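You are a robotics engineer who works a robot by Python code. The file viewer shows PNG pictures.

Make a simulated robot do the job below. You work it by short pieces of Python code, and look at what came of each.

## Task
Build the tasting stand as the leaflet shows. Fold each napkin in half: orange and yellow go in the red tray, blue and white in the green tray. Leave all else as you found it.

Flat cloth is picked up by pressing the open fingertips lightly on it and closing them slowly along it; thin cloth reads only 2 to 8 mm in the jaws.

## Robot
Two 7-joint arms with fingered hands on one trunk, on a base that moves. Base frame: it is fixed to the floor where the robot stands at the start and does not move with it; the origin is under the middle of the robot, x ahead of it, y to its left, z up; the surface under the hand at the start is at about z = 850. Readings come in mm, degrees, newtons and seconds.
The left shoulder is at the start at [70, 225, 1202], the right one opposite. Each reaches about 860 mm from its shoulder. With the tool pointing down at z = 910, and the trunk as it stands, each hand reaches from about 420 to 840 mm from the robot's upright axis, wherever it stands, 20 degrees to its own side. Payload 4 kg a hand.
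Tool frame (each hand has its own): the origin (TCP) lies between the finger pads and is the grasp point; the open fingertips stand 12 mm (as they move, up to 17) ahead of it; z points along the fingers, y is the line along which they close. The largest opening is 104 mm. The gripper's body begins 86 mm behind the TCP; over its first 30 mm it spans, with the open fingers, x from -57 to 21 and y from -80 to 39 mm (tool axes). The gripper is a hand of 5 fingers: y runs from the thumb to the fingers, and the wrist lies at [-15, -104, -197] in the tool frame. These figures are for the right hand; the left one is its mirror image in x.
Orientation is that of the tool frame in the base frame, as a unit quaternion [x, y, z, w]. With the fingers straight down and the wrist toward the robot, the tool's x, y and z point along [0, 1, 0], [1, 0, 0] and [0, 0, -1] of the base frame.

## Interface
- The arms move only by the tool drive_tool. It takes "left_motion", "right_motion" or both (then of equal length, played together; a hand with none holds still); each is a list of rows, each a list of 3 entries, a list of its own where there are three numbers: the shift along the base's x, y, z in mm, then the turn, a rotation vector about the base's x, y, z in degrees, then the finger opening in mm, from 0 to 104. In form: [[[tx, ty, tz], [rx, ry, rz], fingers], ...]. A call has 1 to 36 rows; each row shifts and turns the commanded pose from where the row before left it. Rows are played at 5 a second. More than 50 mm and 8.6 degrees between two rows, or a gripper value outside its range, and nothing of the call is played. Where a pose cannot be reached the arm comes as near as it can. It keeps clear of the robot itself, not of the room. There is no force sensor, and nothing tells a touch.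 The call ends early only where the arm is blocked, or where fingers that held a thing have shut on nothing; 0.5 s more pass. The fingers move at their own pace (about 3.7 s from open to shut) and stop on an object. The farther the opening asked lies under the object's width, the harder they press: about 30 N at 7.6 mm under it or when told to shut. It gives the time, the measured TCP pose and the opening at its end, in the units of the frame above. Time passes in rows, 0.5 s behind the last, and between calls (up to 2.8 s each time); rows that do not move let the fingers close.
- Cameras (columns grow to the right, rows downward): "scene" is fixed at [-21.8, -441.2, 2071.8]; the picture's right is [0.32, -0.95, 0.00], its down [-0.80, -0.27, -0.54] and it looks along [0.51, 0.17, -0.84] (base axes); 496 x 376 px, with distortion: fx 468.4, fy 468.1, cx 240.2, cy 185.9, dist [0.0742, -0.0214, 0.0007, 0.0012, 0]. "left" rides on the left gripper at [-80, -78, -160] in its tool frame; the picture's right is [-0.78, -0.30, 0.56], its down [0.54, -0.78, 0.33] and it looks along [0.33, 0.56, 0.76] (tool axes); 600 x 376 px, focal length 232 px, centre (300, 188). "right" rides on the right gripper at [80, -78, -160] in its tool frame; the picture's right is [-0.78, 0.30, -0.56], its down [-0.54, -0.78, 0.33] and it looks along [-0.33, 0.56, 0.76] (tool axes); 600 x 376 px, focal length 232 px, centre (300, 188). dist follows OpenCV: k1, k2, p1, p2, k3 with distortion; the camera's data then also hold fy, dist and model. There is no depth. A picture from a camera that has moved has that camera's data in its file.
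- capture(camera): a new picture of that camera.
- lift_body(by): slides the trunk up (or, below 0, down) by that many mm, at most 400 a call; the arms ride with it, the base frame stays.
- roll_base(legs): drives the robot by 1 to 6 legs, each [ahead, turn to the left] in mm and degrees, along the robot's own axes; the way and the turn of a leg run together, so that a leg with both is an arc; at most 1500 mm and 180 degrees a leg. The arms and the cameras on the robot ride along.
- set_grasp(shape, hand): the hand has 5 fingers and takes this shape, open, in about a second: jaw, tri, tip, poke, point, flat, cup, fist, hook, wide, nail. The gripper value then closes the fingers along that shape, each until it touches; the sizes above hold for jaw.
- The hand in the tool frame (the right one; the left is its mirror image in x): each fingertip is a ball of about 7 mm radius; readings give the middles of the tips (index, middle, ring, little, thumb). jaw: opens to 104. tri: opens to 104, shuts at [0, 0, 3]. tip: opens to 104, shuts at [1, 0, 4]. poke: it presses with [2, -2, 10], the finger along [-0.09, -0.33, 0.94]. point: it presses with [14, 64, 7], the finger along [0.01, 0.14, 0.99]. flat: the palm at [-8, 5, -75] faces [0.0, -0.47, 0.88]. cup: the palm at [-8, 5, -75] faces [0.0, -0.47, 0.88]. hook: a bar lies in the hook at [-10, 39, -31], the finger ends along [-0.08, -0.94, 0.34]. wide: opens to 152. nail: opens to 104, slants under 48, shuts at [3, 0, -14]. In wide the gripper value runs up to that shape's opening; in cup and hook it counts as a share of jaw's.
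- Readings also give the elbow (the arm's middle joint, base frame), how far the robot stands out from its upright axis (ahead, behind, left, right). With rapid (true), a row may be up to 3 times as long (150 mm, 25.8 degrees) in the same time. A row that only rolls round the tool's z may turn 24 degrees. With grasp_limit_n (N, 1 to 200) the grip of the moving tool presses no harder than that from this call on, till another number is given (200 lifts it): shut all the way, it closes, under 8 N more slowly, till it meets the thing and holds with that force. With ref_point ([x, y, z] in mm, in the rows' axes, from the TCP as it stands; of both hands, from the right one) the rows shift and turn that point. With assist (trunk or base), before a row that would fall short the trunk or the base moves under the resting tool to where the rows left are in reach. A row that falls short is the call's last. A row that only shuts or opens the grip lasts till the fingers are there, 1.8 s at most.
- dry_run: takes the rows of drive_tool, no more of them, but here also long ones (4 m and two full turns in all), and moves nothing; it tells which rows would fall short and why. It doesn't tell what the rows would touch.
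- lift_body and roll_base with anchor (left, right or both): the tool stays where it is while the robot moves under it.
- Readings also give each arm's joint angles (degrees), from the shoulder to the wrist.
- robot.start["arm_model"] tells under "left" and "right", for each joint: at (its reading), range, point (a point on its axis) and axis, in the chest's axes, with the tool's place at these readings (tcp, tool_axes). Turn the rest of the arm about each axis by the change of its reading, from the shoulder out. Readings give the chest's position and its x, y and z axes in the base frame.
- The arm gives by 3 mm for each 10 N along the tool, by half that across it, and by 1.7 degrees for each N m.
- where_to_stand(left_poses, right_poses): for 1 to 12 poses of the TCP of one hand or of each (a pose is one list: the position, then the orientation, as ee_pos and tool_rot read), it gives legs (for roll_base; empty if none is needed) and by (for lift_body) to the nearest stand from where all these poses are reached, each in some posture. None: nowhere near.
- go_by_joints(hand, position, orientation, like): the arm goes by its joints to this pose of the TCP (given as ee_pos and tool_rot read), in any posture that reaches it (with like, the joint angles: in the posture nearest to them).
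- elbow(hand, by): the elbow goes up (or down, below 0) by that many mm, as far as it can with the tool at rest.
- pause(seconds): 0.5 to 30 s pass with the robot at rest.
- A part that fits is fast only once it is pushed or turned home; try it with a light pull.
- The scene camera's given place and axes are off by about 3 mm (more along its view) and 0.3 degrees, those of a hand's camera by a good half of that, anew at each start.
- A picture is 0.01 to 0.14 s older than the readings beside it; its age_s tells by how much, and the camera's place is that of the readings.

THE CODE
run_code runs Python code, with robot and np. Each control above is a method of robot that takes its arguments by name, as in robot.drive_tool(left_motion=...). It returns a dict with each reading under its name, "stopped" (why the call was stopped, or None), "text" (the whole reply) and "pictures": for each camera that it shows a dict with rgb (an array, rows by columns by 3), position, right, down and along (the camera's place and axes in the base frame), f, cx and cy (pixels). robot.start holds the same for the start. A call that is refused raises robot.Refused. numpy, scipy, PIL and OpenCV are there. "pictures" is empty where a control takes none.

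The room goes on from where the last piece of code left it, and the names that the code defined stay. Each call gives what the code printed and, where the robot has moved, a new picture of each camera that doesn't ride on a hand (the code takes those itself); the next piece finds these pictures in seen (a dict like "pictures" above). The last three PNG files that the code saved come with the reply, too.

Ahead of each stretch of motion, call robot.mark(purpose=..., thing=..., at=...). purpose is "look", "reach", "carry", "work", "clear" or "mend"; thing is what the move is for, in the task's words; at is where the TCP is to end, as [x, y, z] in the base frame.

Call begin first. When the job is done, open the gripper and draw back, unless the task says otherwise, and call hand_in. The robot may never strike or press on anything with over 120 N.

Request:
begin()

```text
The code runs in /workdir/runs/start0.
time_s: 0.0
left_ee_pos: [514.6, -48.5, 1157.1]
left_tool_rot: [0.707, 0.707, 0.0, 0.0]
left_gripper_width: 103.7
left_shape: jaw
left_fingertips: [[-5.5, 58.4, 2.8], [10.7, 58.4, 3.7], [28.4, 59.5, 0.2], [43.3, 56.5, -18.7], [0.0, -59.3, 1.5]]
left_joint angles: [87.4, 4.6, -59.4, 97.3, 49.6, -115.1, 72.1]
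left_elbow: [400.0, 234.0, 1197.0]
right_ee_pos: [420.1, -421.0, 1071.6]
right_tool_rot: [0.706, 0.708, 0.001, 0.001]
right_gripper_width: 103.7
right_shape: jaw
right_fingertips: [[6.8, 58.1, 2.7], [-11.2, 59.0, 3.9], [-28.4, 58.1, -0.2], [-42.8, 57.0, -19.3], [-0.4, -59.5, 1.6]]
right_joint angles: [32.4, 112.0, -31.4, 125.3, 89.0, -48.3, 30.1]
right_elbow: [23.0, -535.0, 1307.0]
trunk travel left (down, up): [-697.0, 243.0]
robot x, y, heading: [1.2, 1.1, -0.1]
stands out: [590.0, 270.0, 310.0, 610.0]
chest position: [0.2, -0.2, 1201.7]
chest axes: [[1.0, 0.0, -0.0002], [0.0, 1.0, 0.0002], [0.0002, -0.0002, 1.0]]
at 0 s; pictures: scene
```

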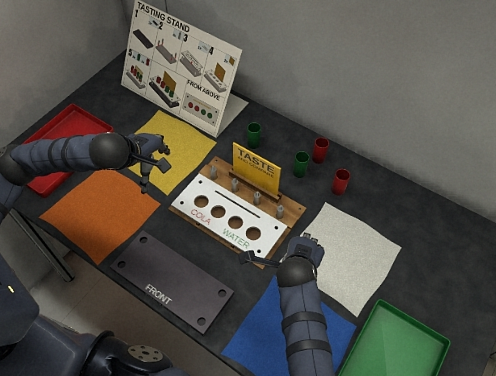

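```python
from PIL import Image
import cv2
print(robot.start.keys())
print(robot.start['arm_model'])
def save(p,name,s=2,crop=None):
    im=Image.fromarray(p['rgb'])
    if crop: im=im.crop(crop)
    im=im.resize((int(im.width*s),int(im.height*s)),Image.BICUBIC); im.save(name)
P={}
for c in ['scene','left','right']:
    r=robot.capture(camera=c)
    P[c]=r['pictures'][c]
    print(c,{k:v for k,v in P[c].items() if k!='rgb'})
save(P['scene'],'s.png',3);save(P['left'],'l.png',2.5);save(P['right'],'r.png',2.5)
```

```text
dict_keys(['stopped', 'text', 'time_s', 'left_ee_pos', 'left_tool_rot', 'left_gripper_width', 'left_shape', 'left_fingertips', 'left_joint angles', 'left_elbow', 'right_ee_pos', 'right_tool_rot', 'right_gripper_width', 'right_shape', 'right_fingertips', 'right_joint angles', 'right_elbow', 'trunk travel left (down, up)', 'robot x, y, heading', 'stands out', 'chest position', 'chest axes', 'pictures', 'arm_model'])
{'left': {'at': [87.38, 4.62, -59.39, 97.25, 49.58, -115.14, 72.09], 'range': [[-66.0, 170.0], [-23.0, 147.0], [-147.0, 147.0], [2.0, 144.0], [-164.0, 164.0], [-115.0, 115.0], [-172.0, 172.0]], 'point': [[69.8, 155.2, 0.0], [69.8, 225.2, 0.0], [168.4, 233.2, -4.5], [400.2, 234.6, -4.8], [416.9, 148.7, 45.9], [409.7, -32.8, 152.9], [442.8, -32.9, 108.9]], 'axis': [[0.0, -1.0, 0.0002], [0.0455, 0.0002, 0.999], [-0.9957, -0.0805, 0.0454], [0.0018, -0.5078, -0.8615], [0.0341, 0.861, -0.5074], [-0.7598, -0.3075, -0.5729], [-0.6023, 0.0008, 0.7983]], 'slides': [False, False, False, False, False, False, False], 'tcp': [514.2, -48.0, -44.3], 'tool_axes': [[0.0006, 1.0, -0.0006], [1.0, -0.0006, 0.0006], [0.0006, -0.0006, -1.0]]}, 'right': {'at': [32.42, 112.02, -31.4, 125.26, 89.03, -48.27, 30.09], 'range': [[-66.0, 170.0], [-23.0, 147.0], [-147.0, 147.0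], [2.0, 144.0], [-164.0, 164.0], [-115.0, 115.0], [-172.0, 172.0]], 'point': [[69.8, -154.8, 0.1], [69.8, -224.8, 0.1], [49.9, -316.5, 31.5], [23.1, -534.6, 105.6], [121.9, -514.7, 97.3], [315.0, -435.5, 67.4], [348.2, -435.5, 23.5]], 'axis': [[0.0, -1.0, 0.0002], [-0.844, -0.0001, -0.5363], [-0.201, -0.927, 0.3166], [0.0153, 0.3202, 0.9472], [0.9159, 0.3756, -0.1418], [0.4014, -0.8642, 0.3034], [0.6032, 0.0001, -0.7976]], 'slides': [False, False, False, False, False, False, False], 'tcp': [419.8, -420.6, -129.7], 'tool_axes': [[-0.0018, 1.0, -0.0012], [1.0, 0.0018, 0.0017], [0.0017, -0.0012, -1.0]]}}
scene {'position': array([ -21.8, -441.2, 2071.8]), 'right': array([ 0.3159, -0.9488,  0.    ]), 'down': array([-0.7996, -0.2662, -0.5382]), 'along': array([ 0.5107,  0.17  , -0.8428]), 'f': 468.4, 'cx': 240.2, 'cy': 185.9, 'fy': 468.1, 'dist': array([ 0.0742, -0.0214,  0.0007,  0.0012,  0.    ]), 'model': 'radial', 'age_s': 0.085}
left {'position': array([ 436.6, -128.9, 1317.1]), 'right': array([-0.2972, -0.7766, -0.5555]), 'down': array([-0.7761,  0.5354, -0.3333]), 'along': array([ 0.5562,  0.3321, -0.7618]), 'f': 231.9, 'cx': 300.0, 'cy': 188.0, 'age_s': 0.028}
right {'position': array([ 341.7, -341.3, 1231.6]), 'right': array([ 0.2962, -0.7746,  0.5587]), 'down': array([-0.776 , -0.5362, -0.3321]), 'along': array([ 0.5569, -0.3352, -0.76  ]), 'f': 231.9, 'cx': 300.0, 'cy': 188.0, 'age_s': 0.024}
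at 0 s; pictures: s.png, l.png, r.png
```

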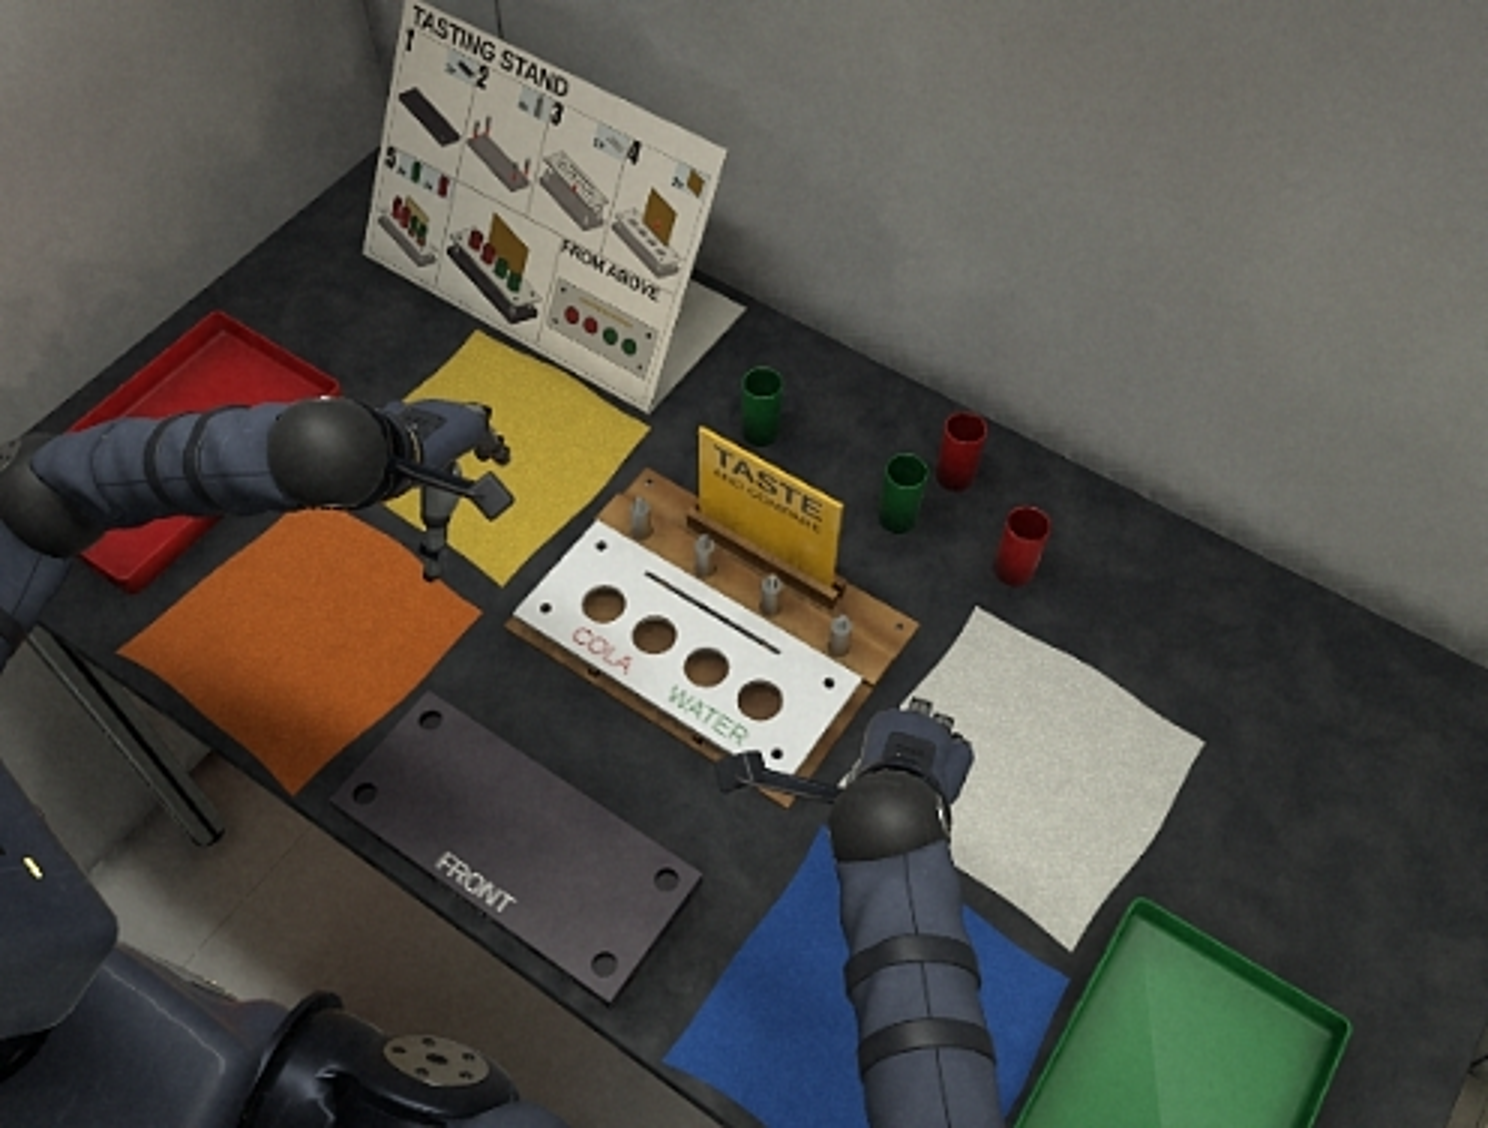

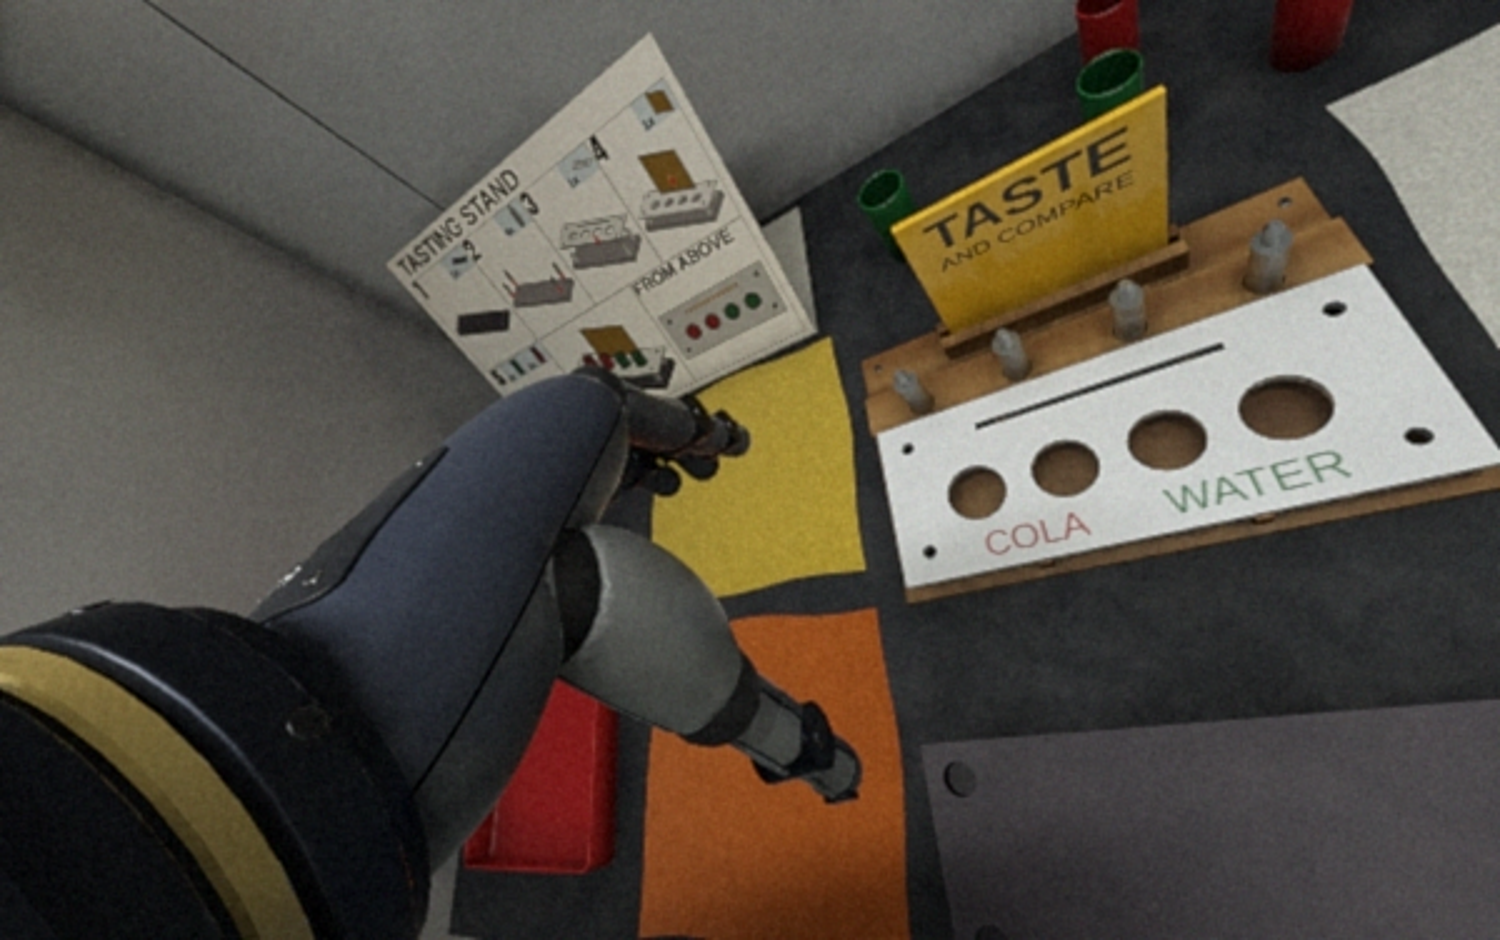

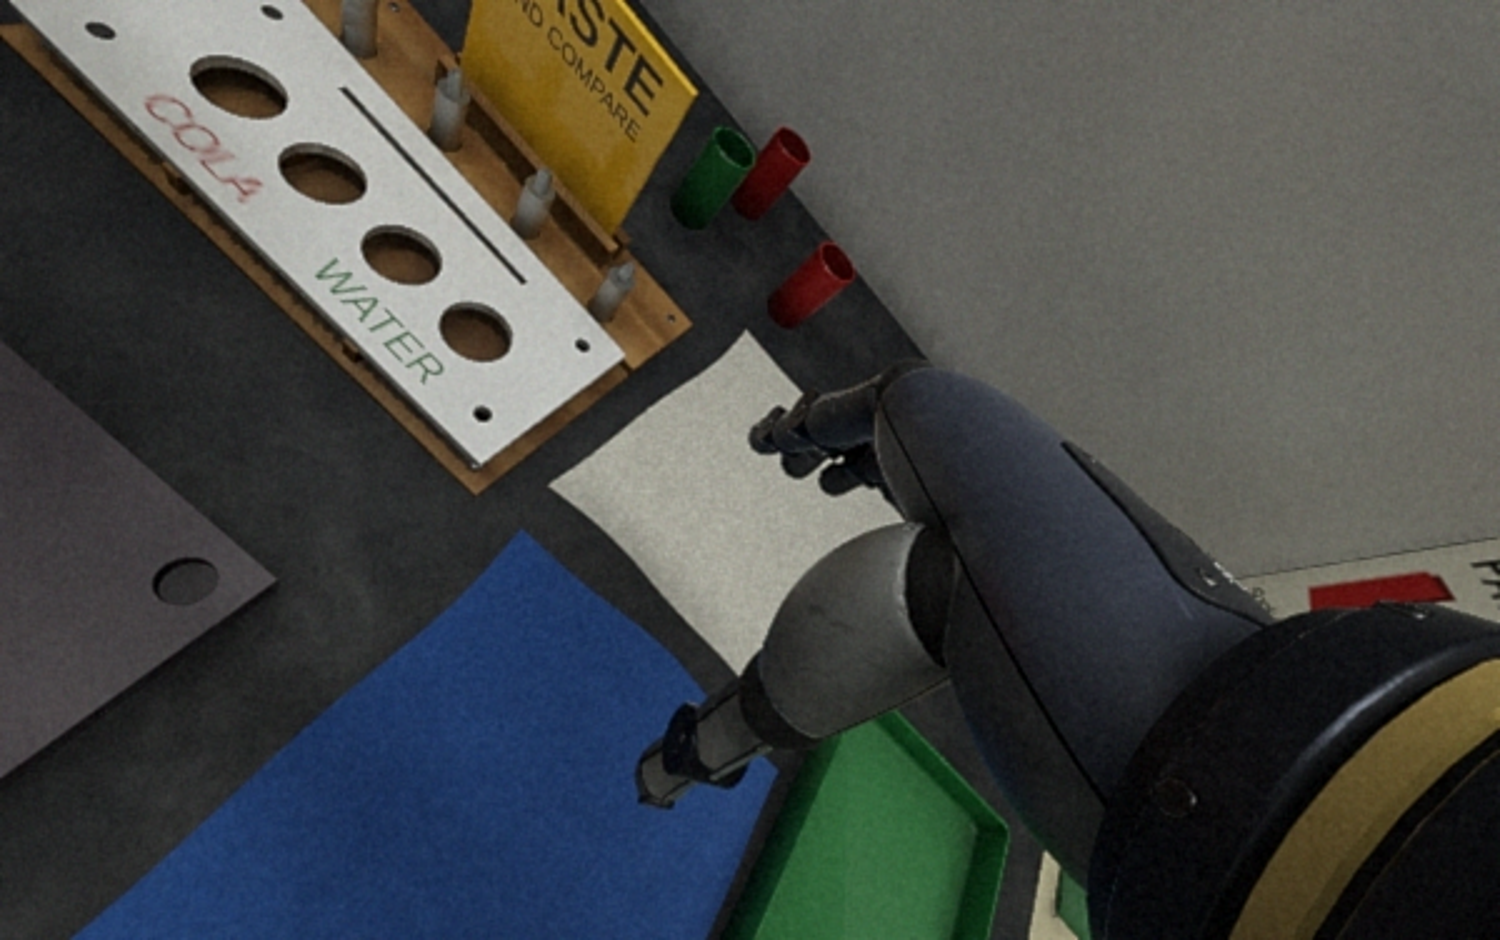

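```python
def avg(c,n=6):
    a=[robot.capture(camera=c)['pictures'][c] for i in range(n)]
    p=dict(a[0]); p['rgb']=np.mean([x['rgb'].astype(float) for x in a],0).round().astype(np.uint8)
    print(c,np.std([x['rgb'].astype(float) for x in a],0).mean())
    return p
for c in P: P[c]=avg(c)
def rect(p,quad,w,h,name):
    H=cv2.getPerspectiveTransform(np.float32(quad),np.float32([[0,0],[w,0],[w,h],[0,h]]))
    im=cv2.warpPerspective(p['rgb'],H,(w,h),flags=cv2.INTER_LANCZOS4)
    Image.fromarray(im).save(name)
rect(P['scene'],np.array([[410,-10],[728,150],[652,412],[362,254]])/3-0.33,1400,1000,'a.png')
rect(P['left'],np.array([[387,265],[650,32],[817,333],[540,450]])/2.5-0.3,1400,1000,'b.png')
```

```text
scene 1.3754845381879655
left 4.230247026951384
right 4.225337063345938
at 0 s; pictures: a.png, b.png
```

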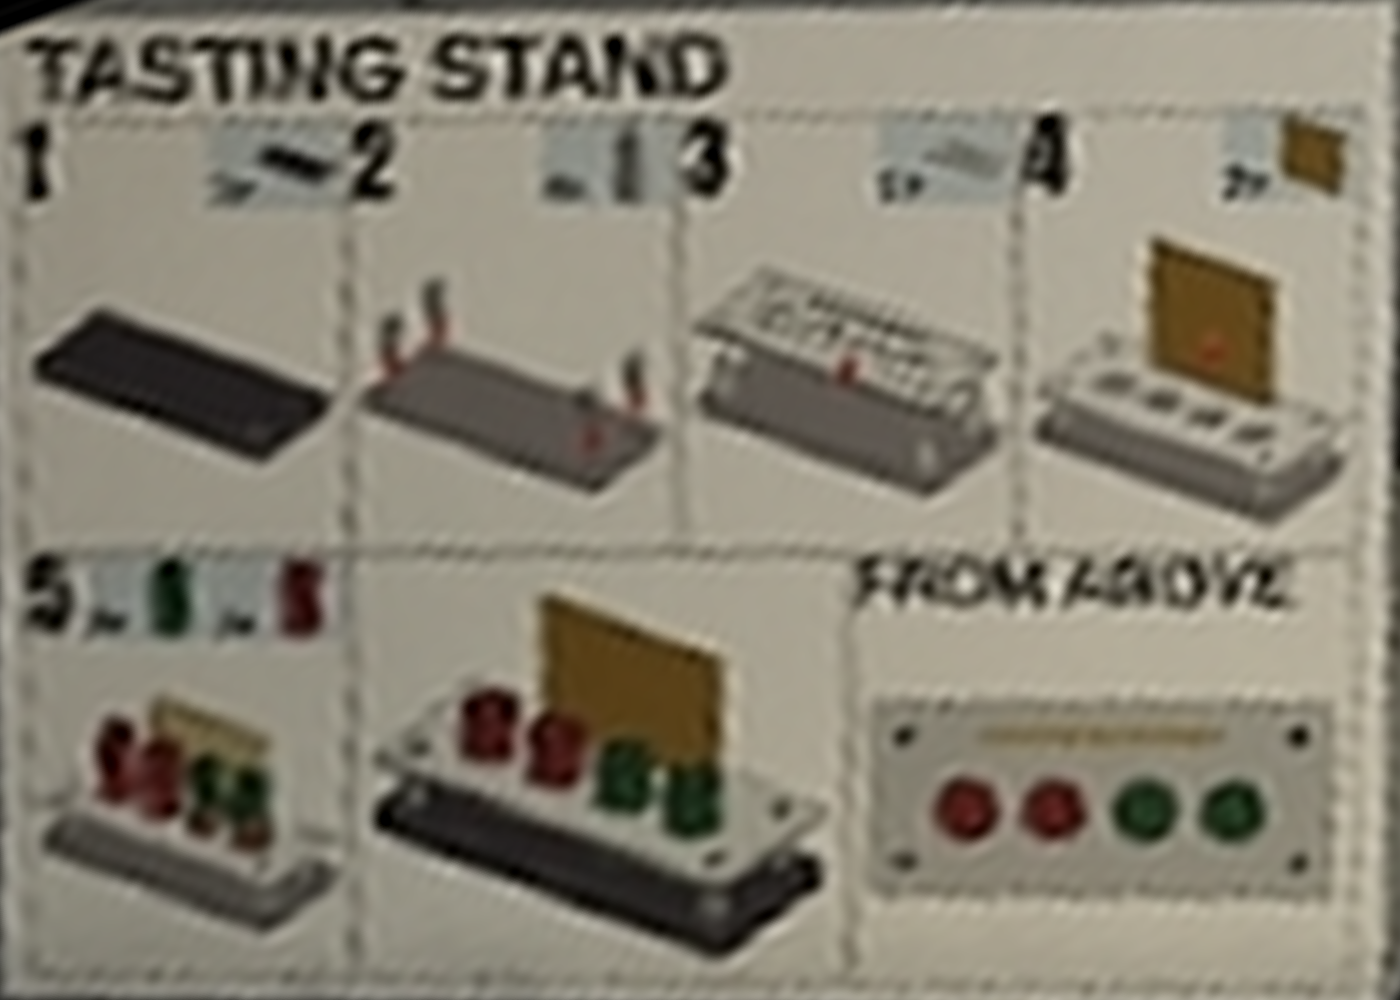

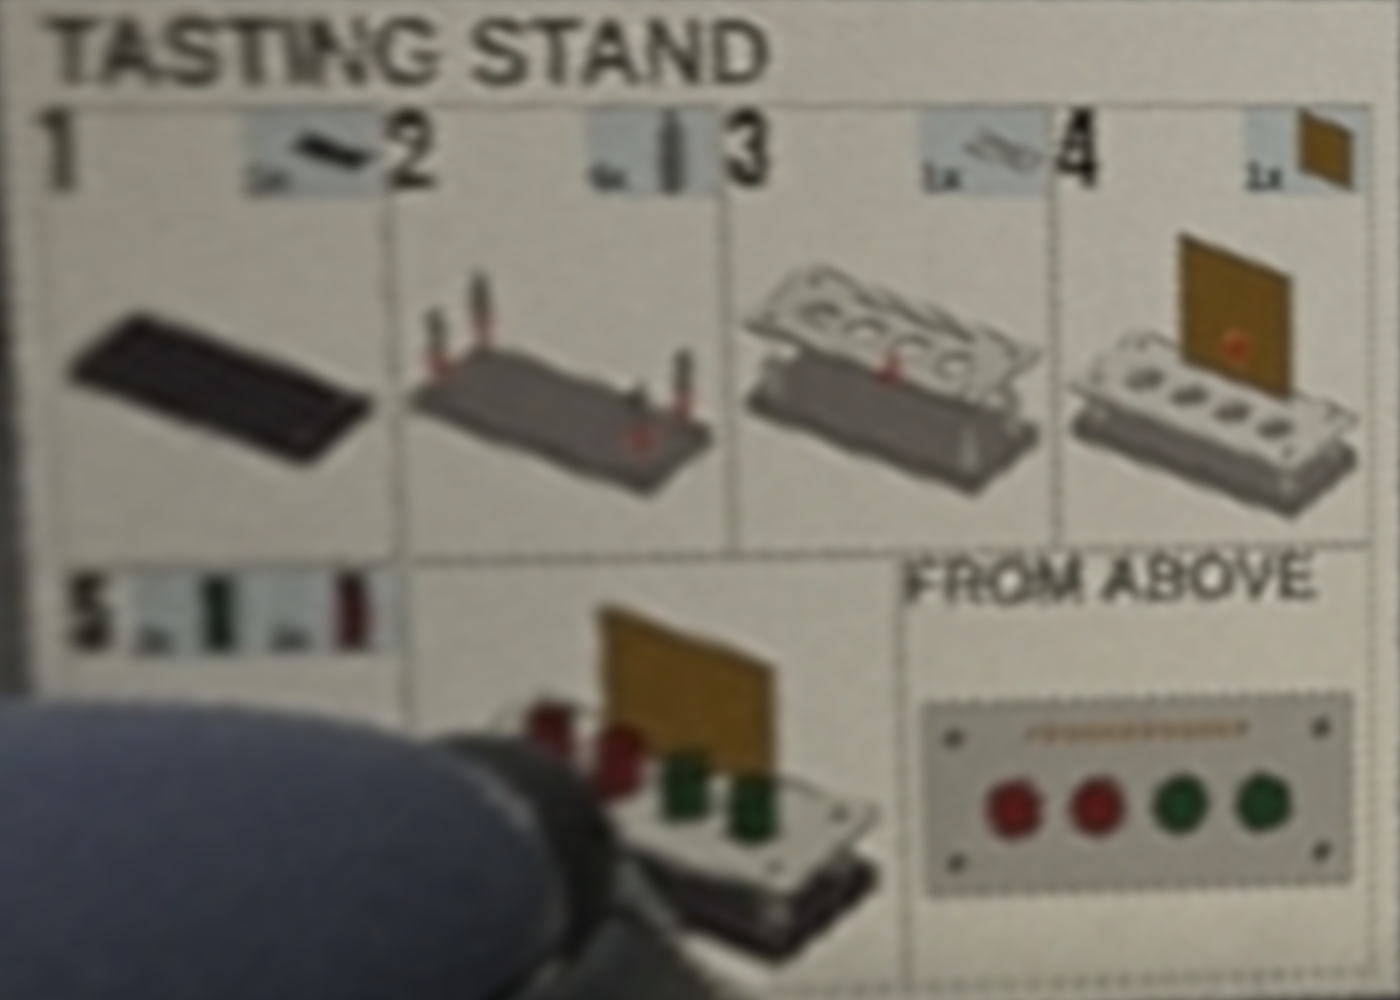

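```python
from scipy.spatial.transform import Rotation as Rot
from scipy.optimize import least_squares
from PIL import ImageDraw
def proj(p,X):
    X=np.asarray(X,float); d=X-p['position']
    z=d@p['along']; x=d@p['right']/z; y=d@p['down']/z
    if 'dist' in p:
        k1,k2,p1,p2,k3=p['dist']; r2=x*x+y*y; k=1+k1*r2+k2*r2**2+k3*r2**3
        x,y=x*k+2*p1*x*y+p2*(r2+2*x*x), y*k+p1*(r2+2*y*y)+2*p2*x*y
    u=p['f']*x+p['cx']; v=p.get('fy',p['f'])*y+p['cy']
    u=np.where(z>0,u,-1e4)
    return np.stack([u,v],-1)
def ray(p,uv):
    x=(uv[0]-p['cx'])/p['f']; y=(uv[1]-p['cy'])/p.get('fy',p['f'])
    if 'dist' in p:
        x,y=cv2.undistortPoints(np.array([[[x,y]]],float),np.eye(3),np.array(p['dist']))[0,0]
    d=p['along']+x*p['right']+y*p['down']; return d/np.linalg.norm(d)
def onz(p,uv,z):
    d=ray(p,uv); return p['position']+d*(z-p['position'][2])/d[2]
def tri(obs):
    A=np.zeros((3,3));b=np.zeros(3)
    for p,uv in obs:
        d=ray(p,uv);M=np.eye(3)-np.outer(d,d);A+=M;b+=M@p['position']
    X=np.linalg.solve(A,b)
    r=least_squares(lambda X:np.concatenate([proj(p,X)-uv for p,uv in obs]),X)
    return r.x.round(1),r.fun.round(2)
def ortho(p,z,xr,yr,s=1.0,grid=50,name=None):
    xs=np.arange(xr[1],xr[0],-1/s); ys=np.arange(yr[1],yr[0],-1/s)
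    X,Y=np.meshgrid(xs,ys,indexing='ij')
    uv=proj(p,np.stack([X,Y,np.full_like(X,z)],-1)).astype(np.float32)
    im=cv2.remap(p['rgb'],uv[...,0],uv[...,1],cv2.INTER_CUBIC)
    if name is None: return im
    I=Image.fromarray(im); D=ImageDraw.Draw(I,'RGBA')
    if grid:
        for x in np.arange(np.ceil(xr[0]/grid)*grid,xr[1],grid):
            r=(xr[1]-x)*s; D.line([(0,r),(I.width,r)],fill=(0,255,255,70)); D.text((2,r),str(int(x)),fill=(255,255,0,255))
        for y in np.arange(np.ceil(yr[0]/grid)*grid,yr[1],grid):
            c=(yr[1]-y)*s; D.line([(c,0),(c,I.height)],fill=(0,255,255,70)); D.text((c+2,2),str(int(y)),fill=(255,255,0,255))
    I.save(name); return im
def zoom(p,box,s,name,pts=None,gain=1.0,step=10):
    x0,y0,x1,y1=box
    # pixel coordinate u at image col (u-x0)*s
    U,V=np.meshgrid(x0+np.arange((x1-x0)*s)/s,y0+np.arange((y1-y0)*s)/s)
    im=cv2.remap(p['rgb'],U.astype(np.float32),V.astype(np.float32),cv2.INTER_CUBIC)
    im=(255*(im/255.)**(1/gain)).astype(np.uint8)
    I=Image.fromarray(im);D=ImageDraw.Draw(I,'RGBA')
    for u in range(int(np.ceil(x0/step)*step),x1,step):
        D.line([((u-x0)*s,0),((u-x0)*s,8)],fill=(0,255,255,255));D.text(((u-x0)*s+2,8),str(u),fill=(255,255,0,255))
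    for v in range(int(np.ceil(y0/step)*step),y1,step):
        D.line([(0,(v-y0)*s),(8,(v-y0)*s)],fill=(0,255,255,255));D.text((10,(v-y0)*s-4),str(v),fill=(255,255,0,255))
    if pts is not None:
        for q in np.array(pts).reshape(-1,2):
            a,b=(q[0]-x0)*s,(q[1]-y0)*s; D.ellipse([a-1.5,b-1.5,a+1.5,b+1.5],fill=(255,0,255,255))
    I.save(name)
ortho(P['scene'],850,(200,1000),(-950,550),1,name='a.png')
ortho(P['left'],850,(200,1000),(-950,550),1,name='b.png')
ortho(P['right'],850,(200,1000),(-950,550),1,name='c.png')
```

```text
at 0 s; pictures: a.png, b.png, c.png
```

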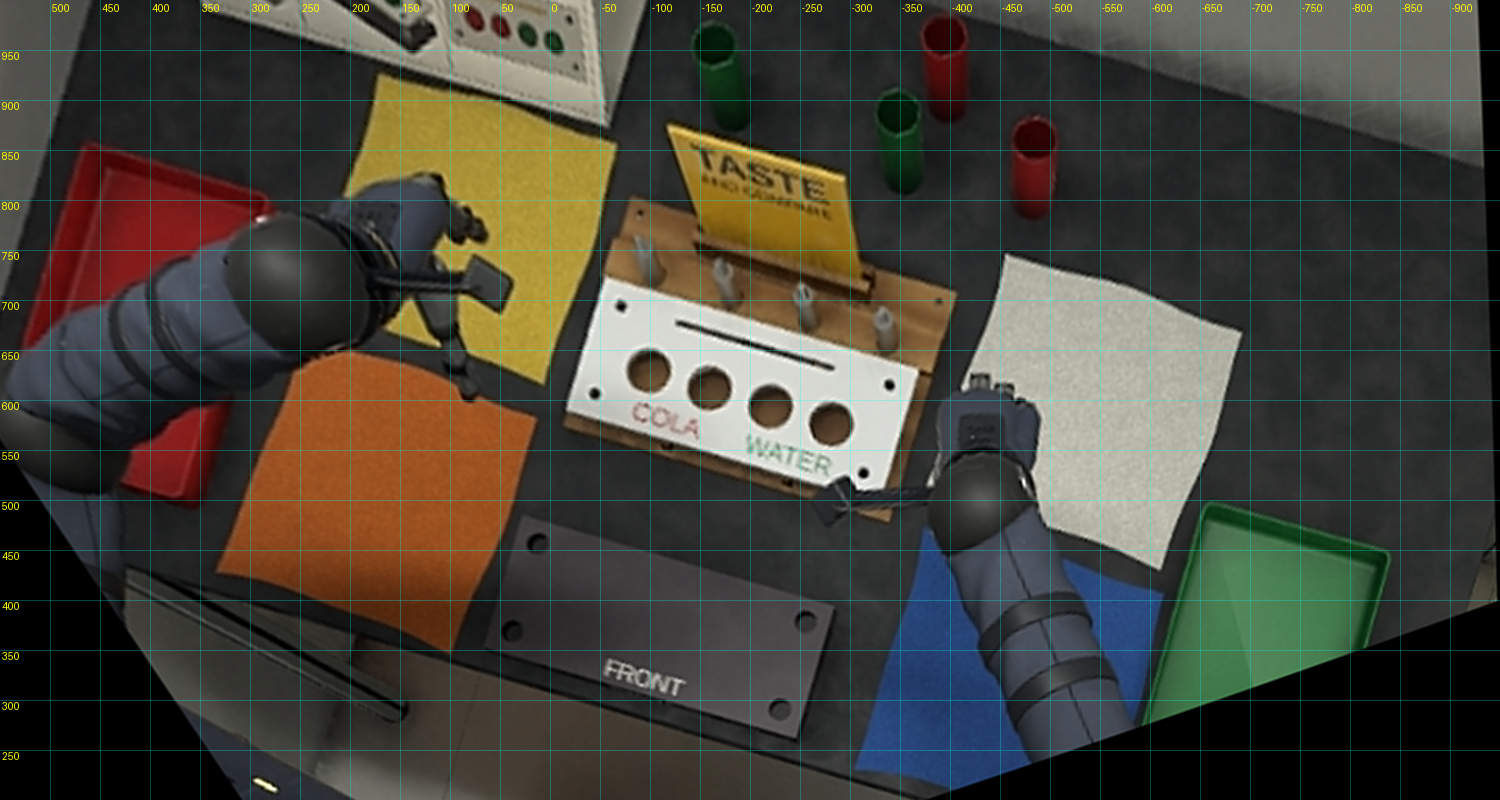

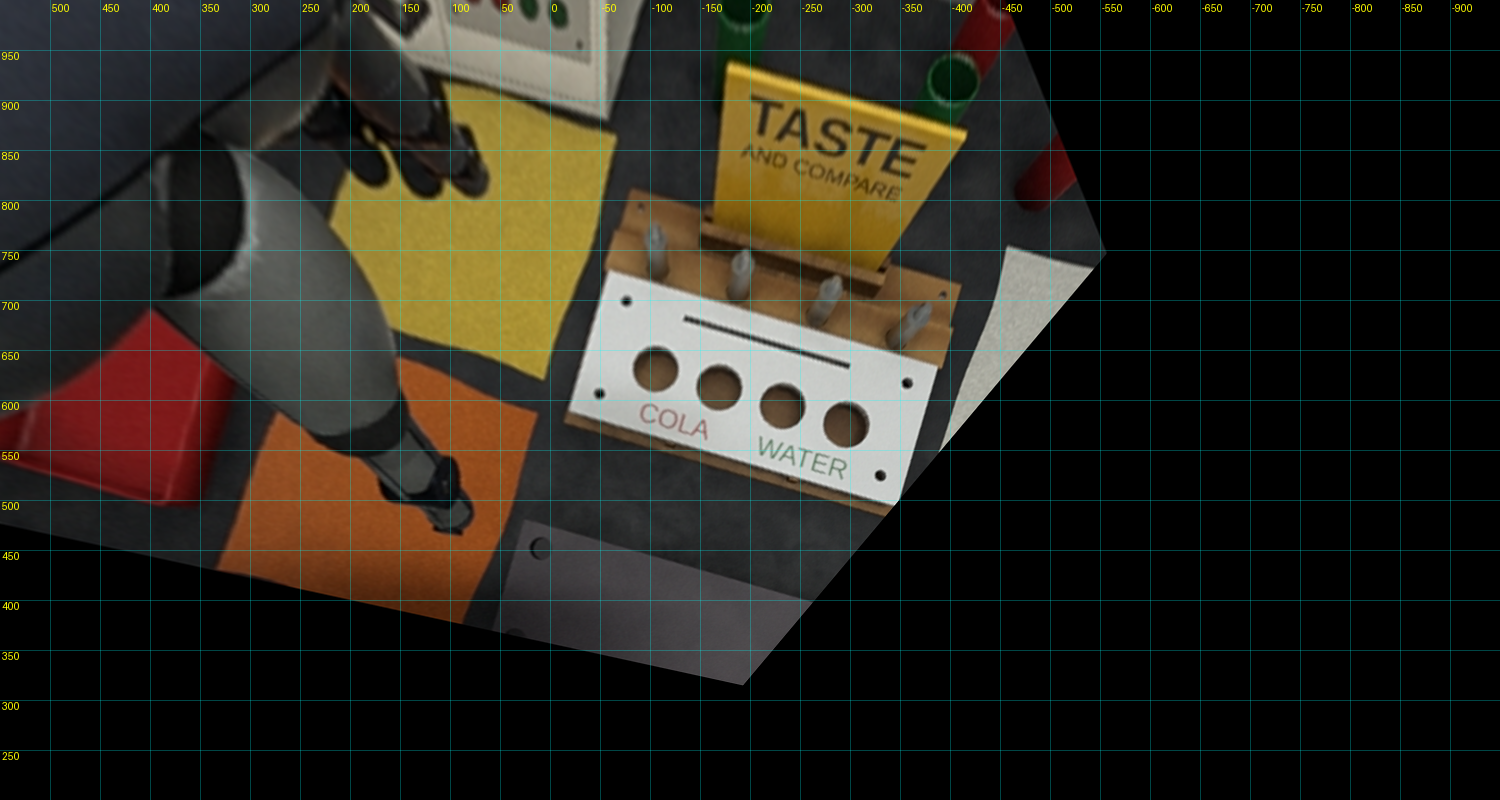

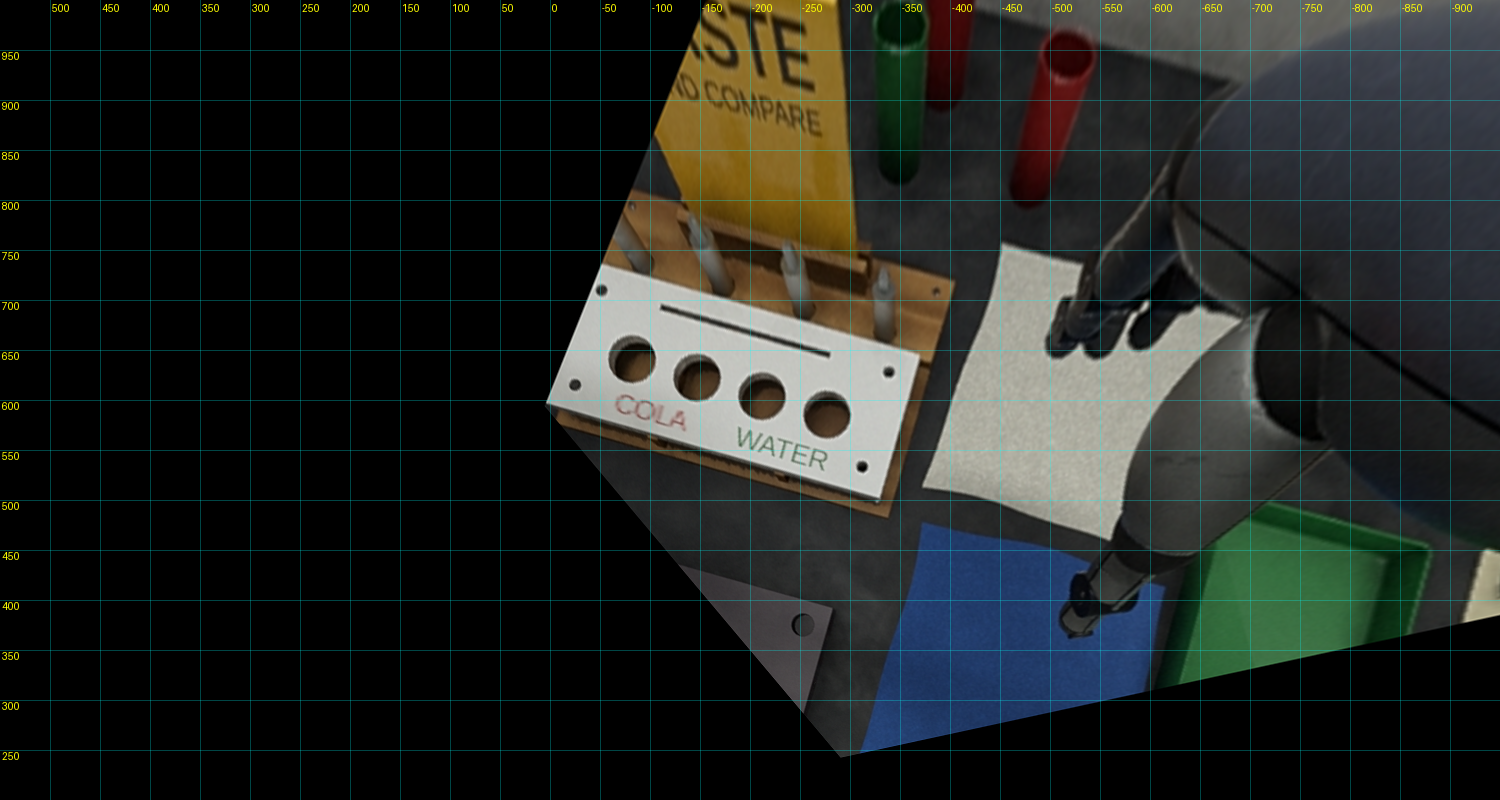

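```python
for c in P: P[c]=avg(c,16)
zoom(P['left'],(335,20,600,250),5,'a.png',gain=1.2)
zoom(P['right'],(0,0,350,260),4,'b.png',gain=1.2)
zoom(P['scene'],(100,110,360,345),5,'c.png',gain=1.2)
```

```text
scene 1.5088539180979743
left 4.419658326826701
right 5.040596917575688
at 0 s; pictures: a.png, b.png, c.png
```

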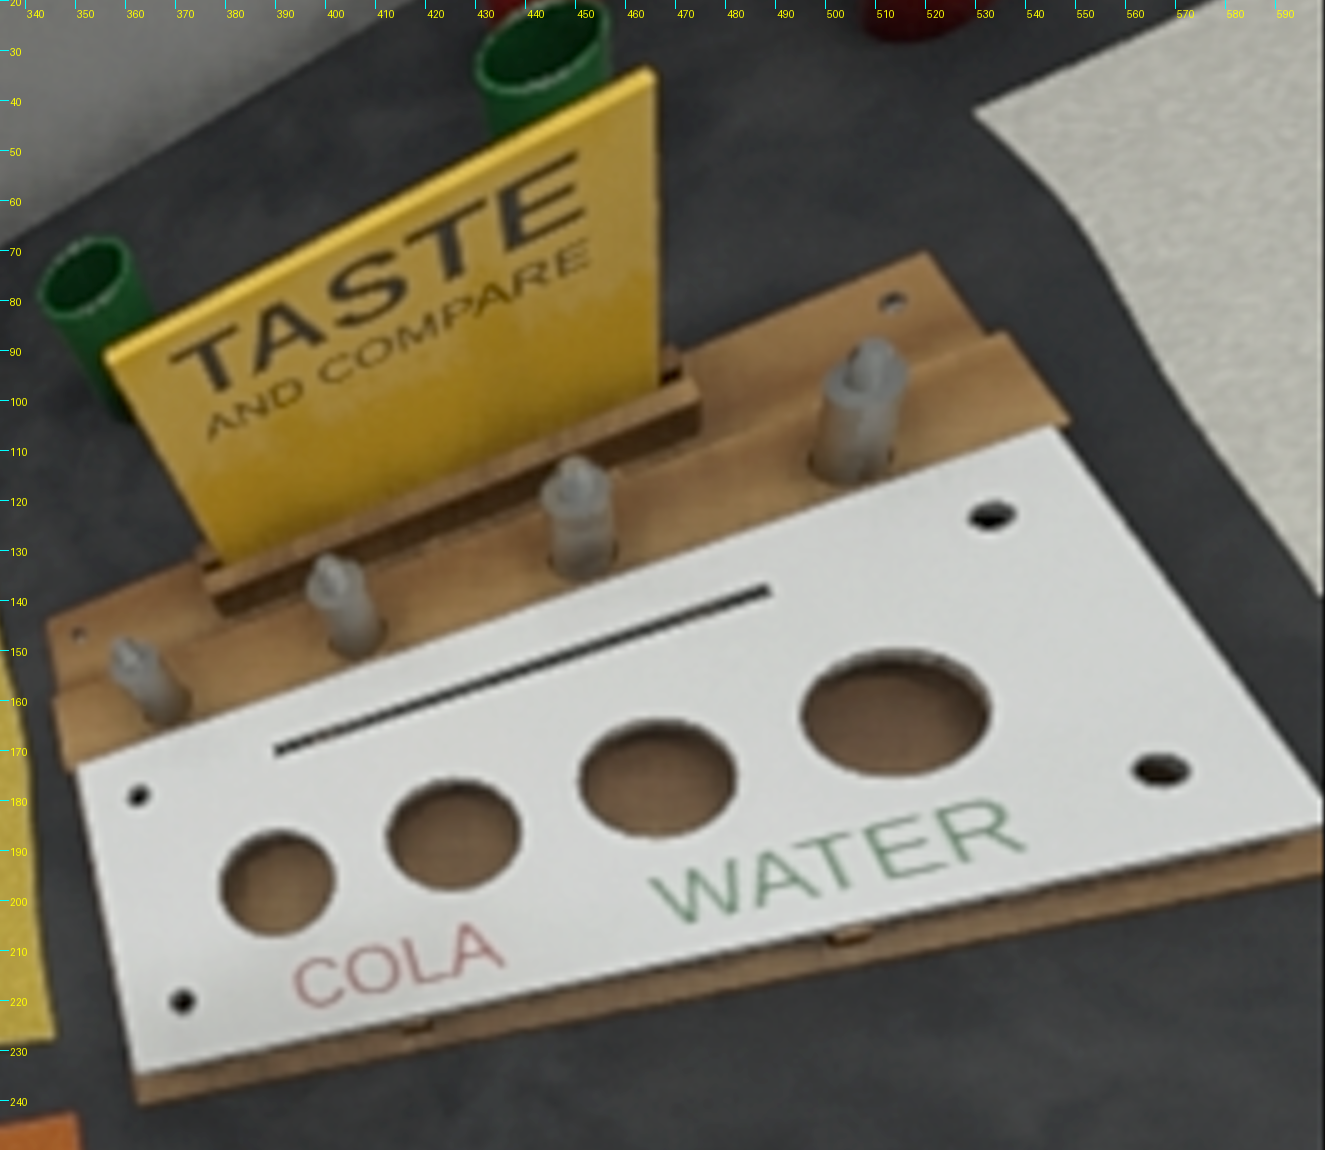

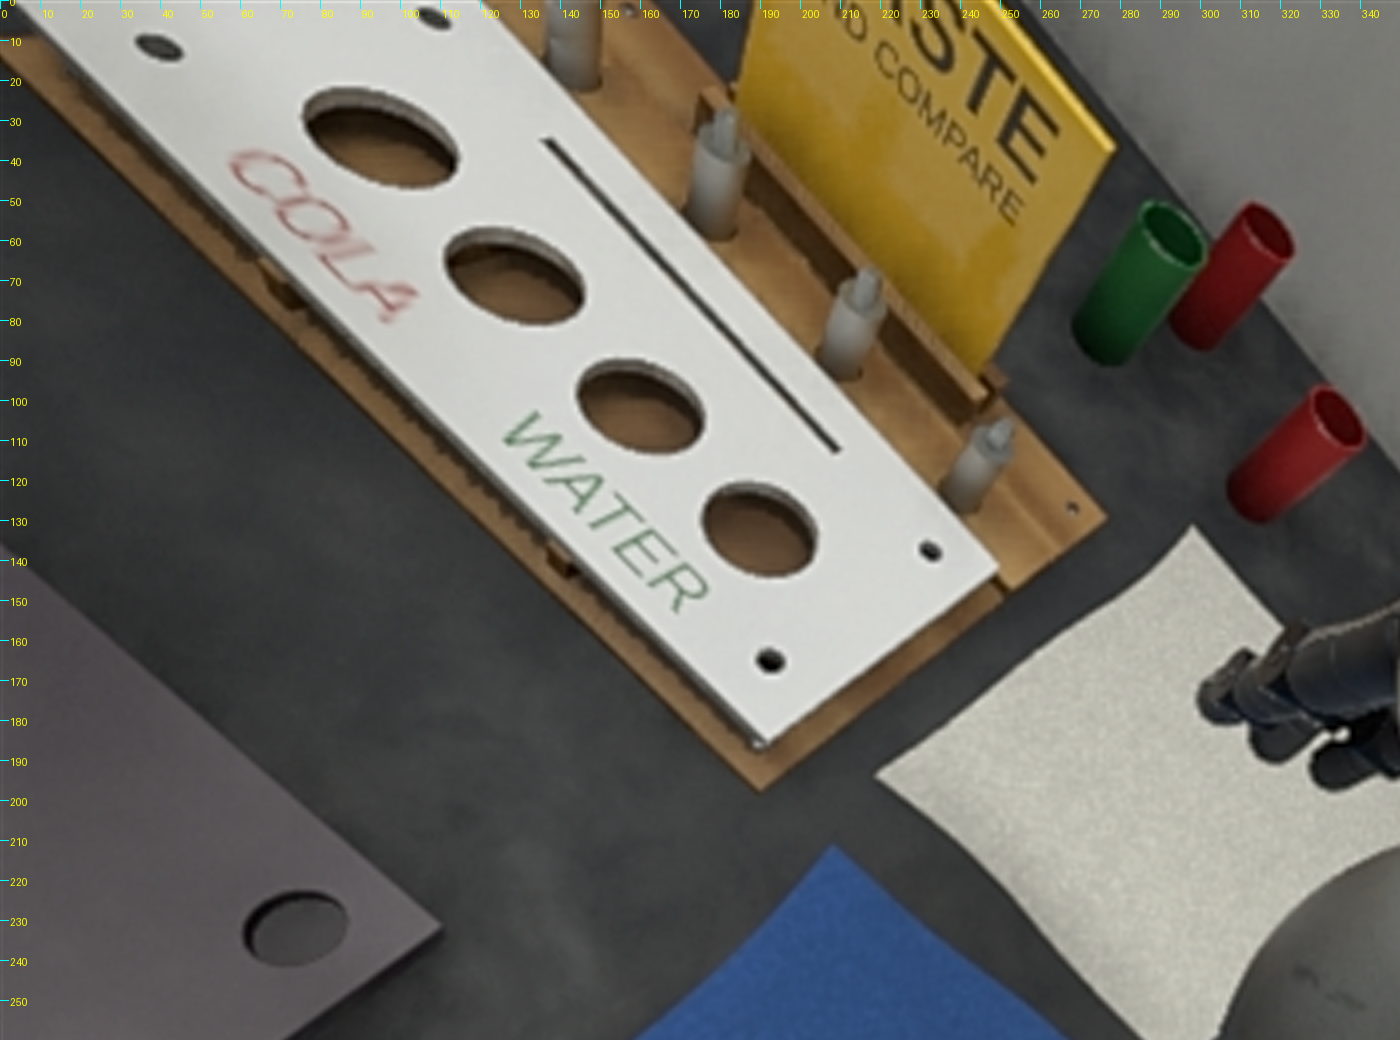

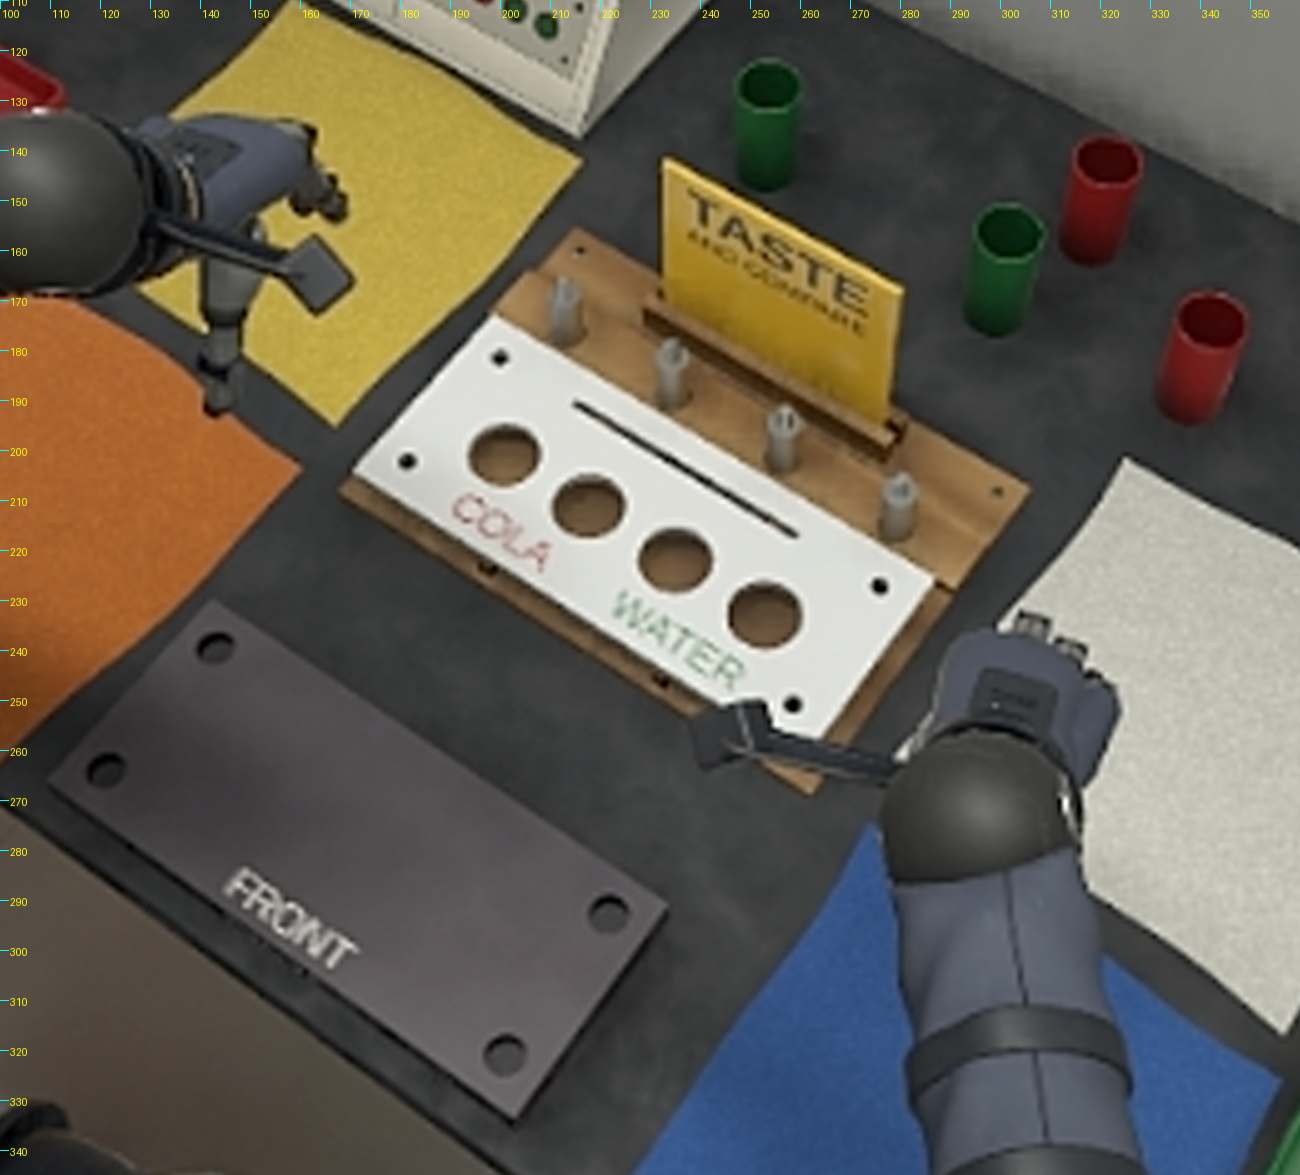

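```python
L=lambda a,b:np.array([335+a/5,20+b/5]); R_=lambda a,b:np.array([a/4,b/4]); S=lambda a,b:np.array([100+a/5,110+b/5])
F0={
'hBL':dict(left=L(138,796),right=R_(434,17),scene=S(500,357)),
'hFL':dict(left=L(182,1001),right=R_(159,47),scene=S(407,461)),
'hBR':dict(left=L(991,516),right=R_(930,551),scene=S(880,586)),
'hFR':dict(left=L(1161,770),right=R_(770,660),scene=S(793,705)),
'scL':dict(left=L(78,634),right=R_(628,12),scene=S(580,250)),
'scR':dict(left=L(892,301),right=R_(1072,508),scene=S(997,491)),
'wFarL':dict(left=L(974,111),right=R_(1193,524),scene=S(1125,457)),
'wNearL':dict(right=R_(874,775)),
'blueFarL':dict(right=R_(833,843),scene=S(870,822)),
'yNearR':dict(left=L(56,1039),scene=S(335,428)),
'oFarR':dict(left=L(77,1112),scene=S(303,467)),
'baseBR':dict(right=R_(443,926),scene=S(668,906)),
'sBR':dict(right=R_(295,928),scene=S(608,914)),
'p1':dict(left=L(131,650),scene=S(563,284)),
'p2':dict(left=L(331,567),right=R_(727,116),scene=S(673,345)),
'p3':dict(left=L(575,468),right=R_(869,274),scene=S(785,412)),
'p4':dict(left=L(876,350),right=R_(1003,426),scene=S(901,480)),
'sgL':dict(left=L(108,354),scene=S(665,158)),
'sgR':dict(left=L(650,70),right=R_(1114,147),scene=S(903,288)),
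'g1':dict(left=L(87,278),scene=S(768,85)),
'g2':dict(left=L(543,46),right=R_(1172,236),scene=S(1009,230)),
'r1':dict(right=R_(1266,232),scene=S(1107,161)),
'r2':dict(right=R_(1337,418),scene=S(1211,319)),
'slL':dict(left=L(275,751),right=R_(546,140),scene=S(573,403)),
'slR':dict(left=L(770,590),right=R_(839,451),scene=S(798,536)),
'plBR':dict(left=L(1053,425),right=R_(999,567),scene=S(935,580)),
'plFL':dict(left=L(135,1074),scene=S(352,469)),
'brdFR':dict(right=R_(761,792),scene=S(812,795)),
'brdBR':dict(left=L(928,251),right=R_(1108,517),scene=S(1031,489)),
}
for k,v in F0.items():
    if len(v)>1: print(k,*tri([(P[c],uv+(0.5 if c!='scene' else 0)) for c,uv in v.items()]))
```

```text
hBL [674.7 -80.5 887.8] [ 0.37  0.61  0.29 -0.08 -0.27 -0.69]
hFL [590.4 -54.9 885.8] [ 0.22  1.13  0.48 -0.23 -0.1  -0.66]
hBR [ 602.8 -340.4  882.5] [ 0.17  0.38  0.11  0.51 -0.16 -1.44]
hFR [ 517.1 -315.7  882. ] [ 0.06  0.64  0.3   0.45  0.07 -1.56]
scL [779.7 -91.8 862.4] [ 0.27  0.66  0.59 -0.19 -0.46 -0.23]
scR [ 697.6 -386.7  859.7] [ 0.24  0.33  0.11  0.51 -0.27 -1.31]
wFarL [ 748.3 -452.3  856. ] [ 0.21  0.02 -0.19  1.08 -0.57 -1.71]
blueFarL [ 484.1 -374.3  831. ] [-0.45  0.39  0.63 -0.83]
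yNearR [624.5  11.5 832.3] [-0.16  0.24  0.39 -0.05]
oFarR [588.4  14.9 840.6] [-0.35  0.36  0.7   0.03]
baseBR [ 391.3 -284.4  855.2] [ 0.06  0.07 -0.19 -0.09]
sBR [ 373.6 -256.9  865.8] [ 0.05  0.08 -0.18 -0.14]
p1 [ 709.3 -111.4  929.3] [ 0.11  0.11  0.01 -0.24]
p2 [ 689.1 -184.6  929.4] [ 0.31  0.44  0.53  0.02 -0.87 -0.59]
p3 [ 668.6 -259.6  928.8] [ 0.4   0.56  0.51  0.29 -0.87 -1.38]
p4 [ 648.  -336.1  926.7] [ 0.27  0.47  0.3   0.4  -0.42 -1.44]
sgL [ 752.5 -161.4 1019.1] [ 0.25  0.1  -0.14 -0.42]
sgR [ 708.6 -311.9 1020. ] [ 0.13 -0.22 -0.11  0.47 -0.88 -0.84]
g1 [ 885.8 -182.9  938. ] [ 0.09  0.03 -0.05 -0.13]
g2 [ 823.7 -350.5  939.6] [-0.02 -0.14  0.29  0.59 -0.97 -0.51]
r1 [ 892.1 -393.6  941.1] [ 0.55  0.7  -1.04 -0.64]
r2 [ 798.6 -477.9  941. ] [ 0.32  0.77 -0.74 -0.82]
slL [ 659.9 -133.5  886. ] [ 0.35  0.79  0.29 -0.06 -0.02 -0.95]
slR [ 617.5 -286.7  884. ] [ 0.19  0.1  -0.12  0.48 -0.24 -1.23]
plBR [ 617.9 -369.1  882.5] [ 0.25  0.55  0.12  0.58 -0.03 -1.85]
plFL [581.5 -22.7 870. ] [-0.09  0.15  0.25 -0.05]
brdFR [ 489.1 -338.9  829.2] [-0.39  0.24  0.61 -0.58]
brdBR [ 706.7 -405.3  860.2] [ 0.31  0.17 -0.29  0.79 -0.23 -1.79]
at 0 s; pictures: none, as the robot has not moved
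```

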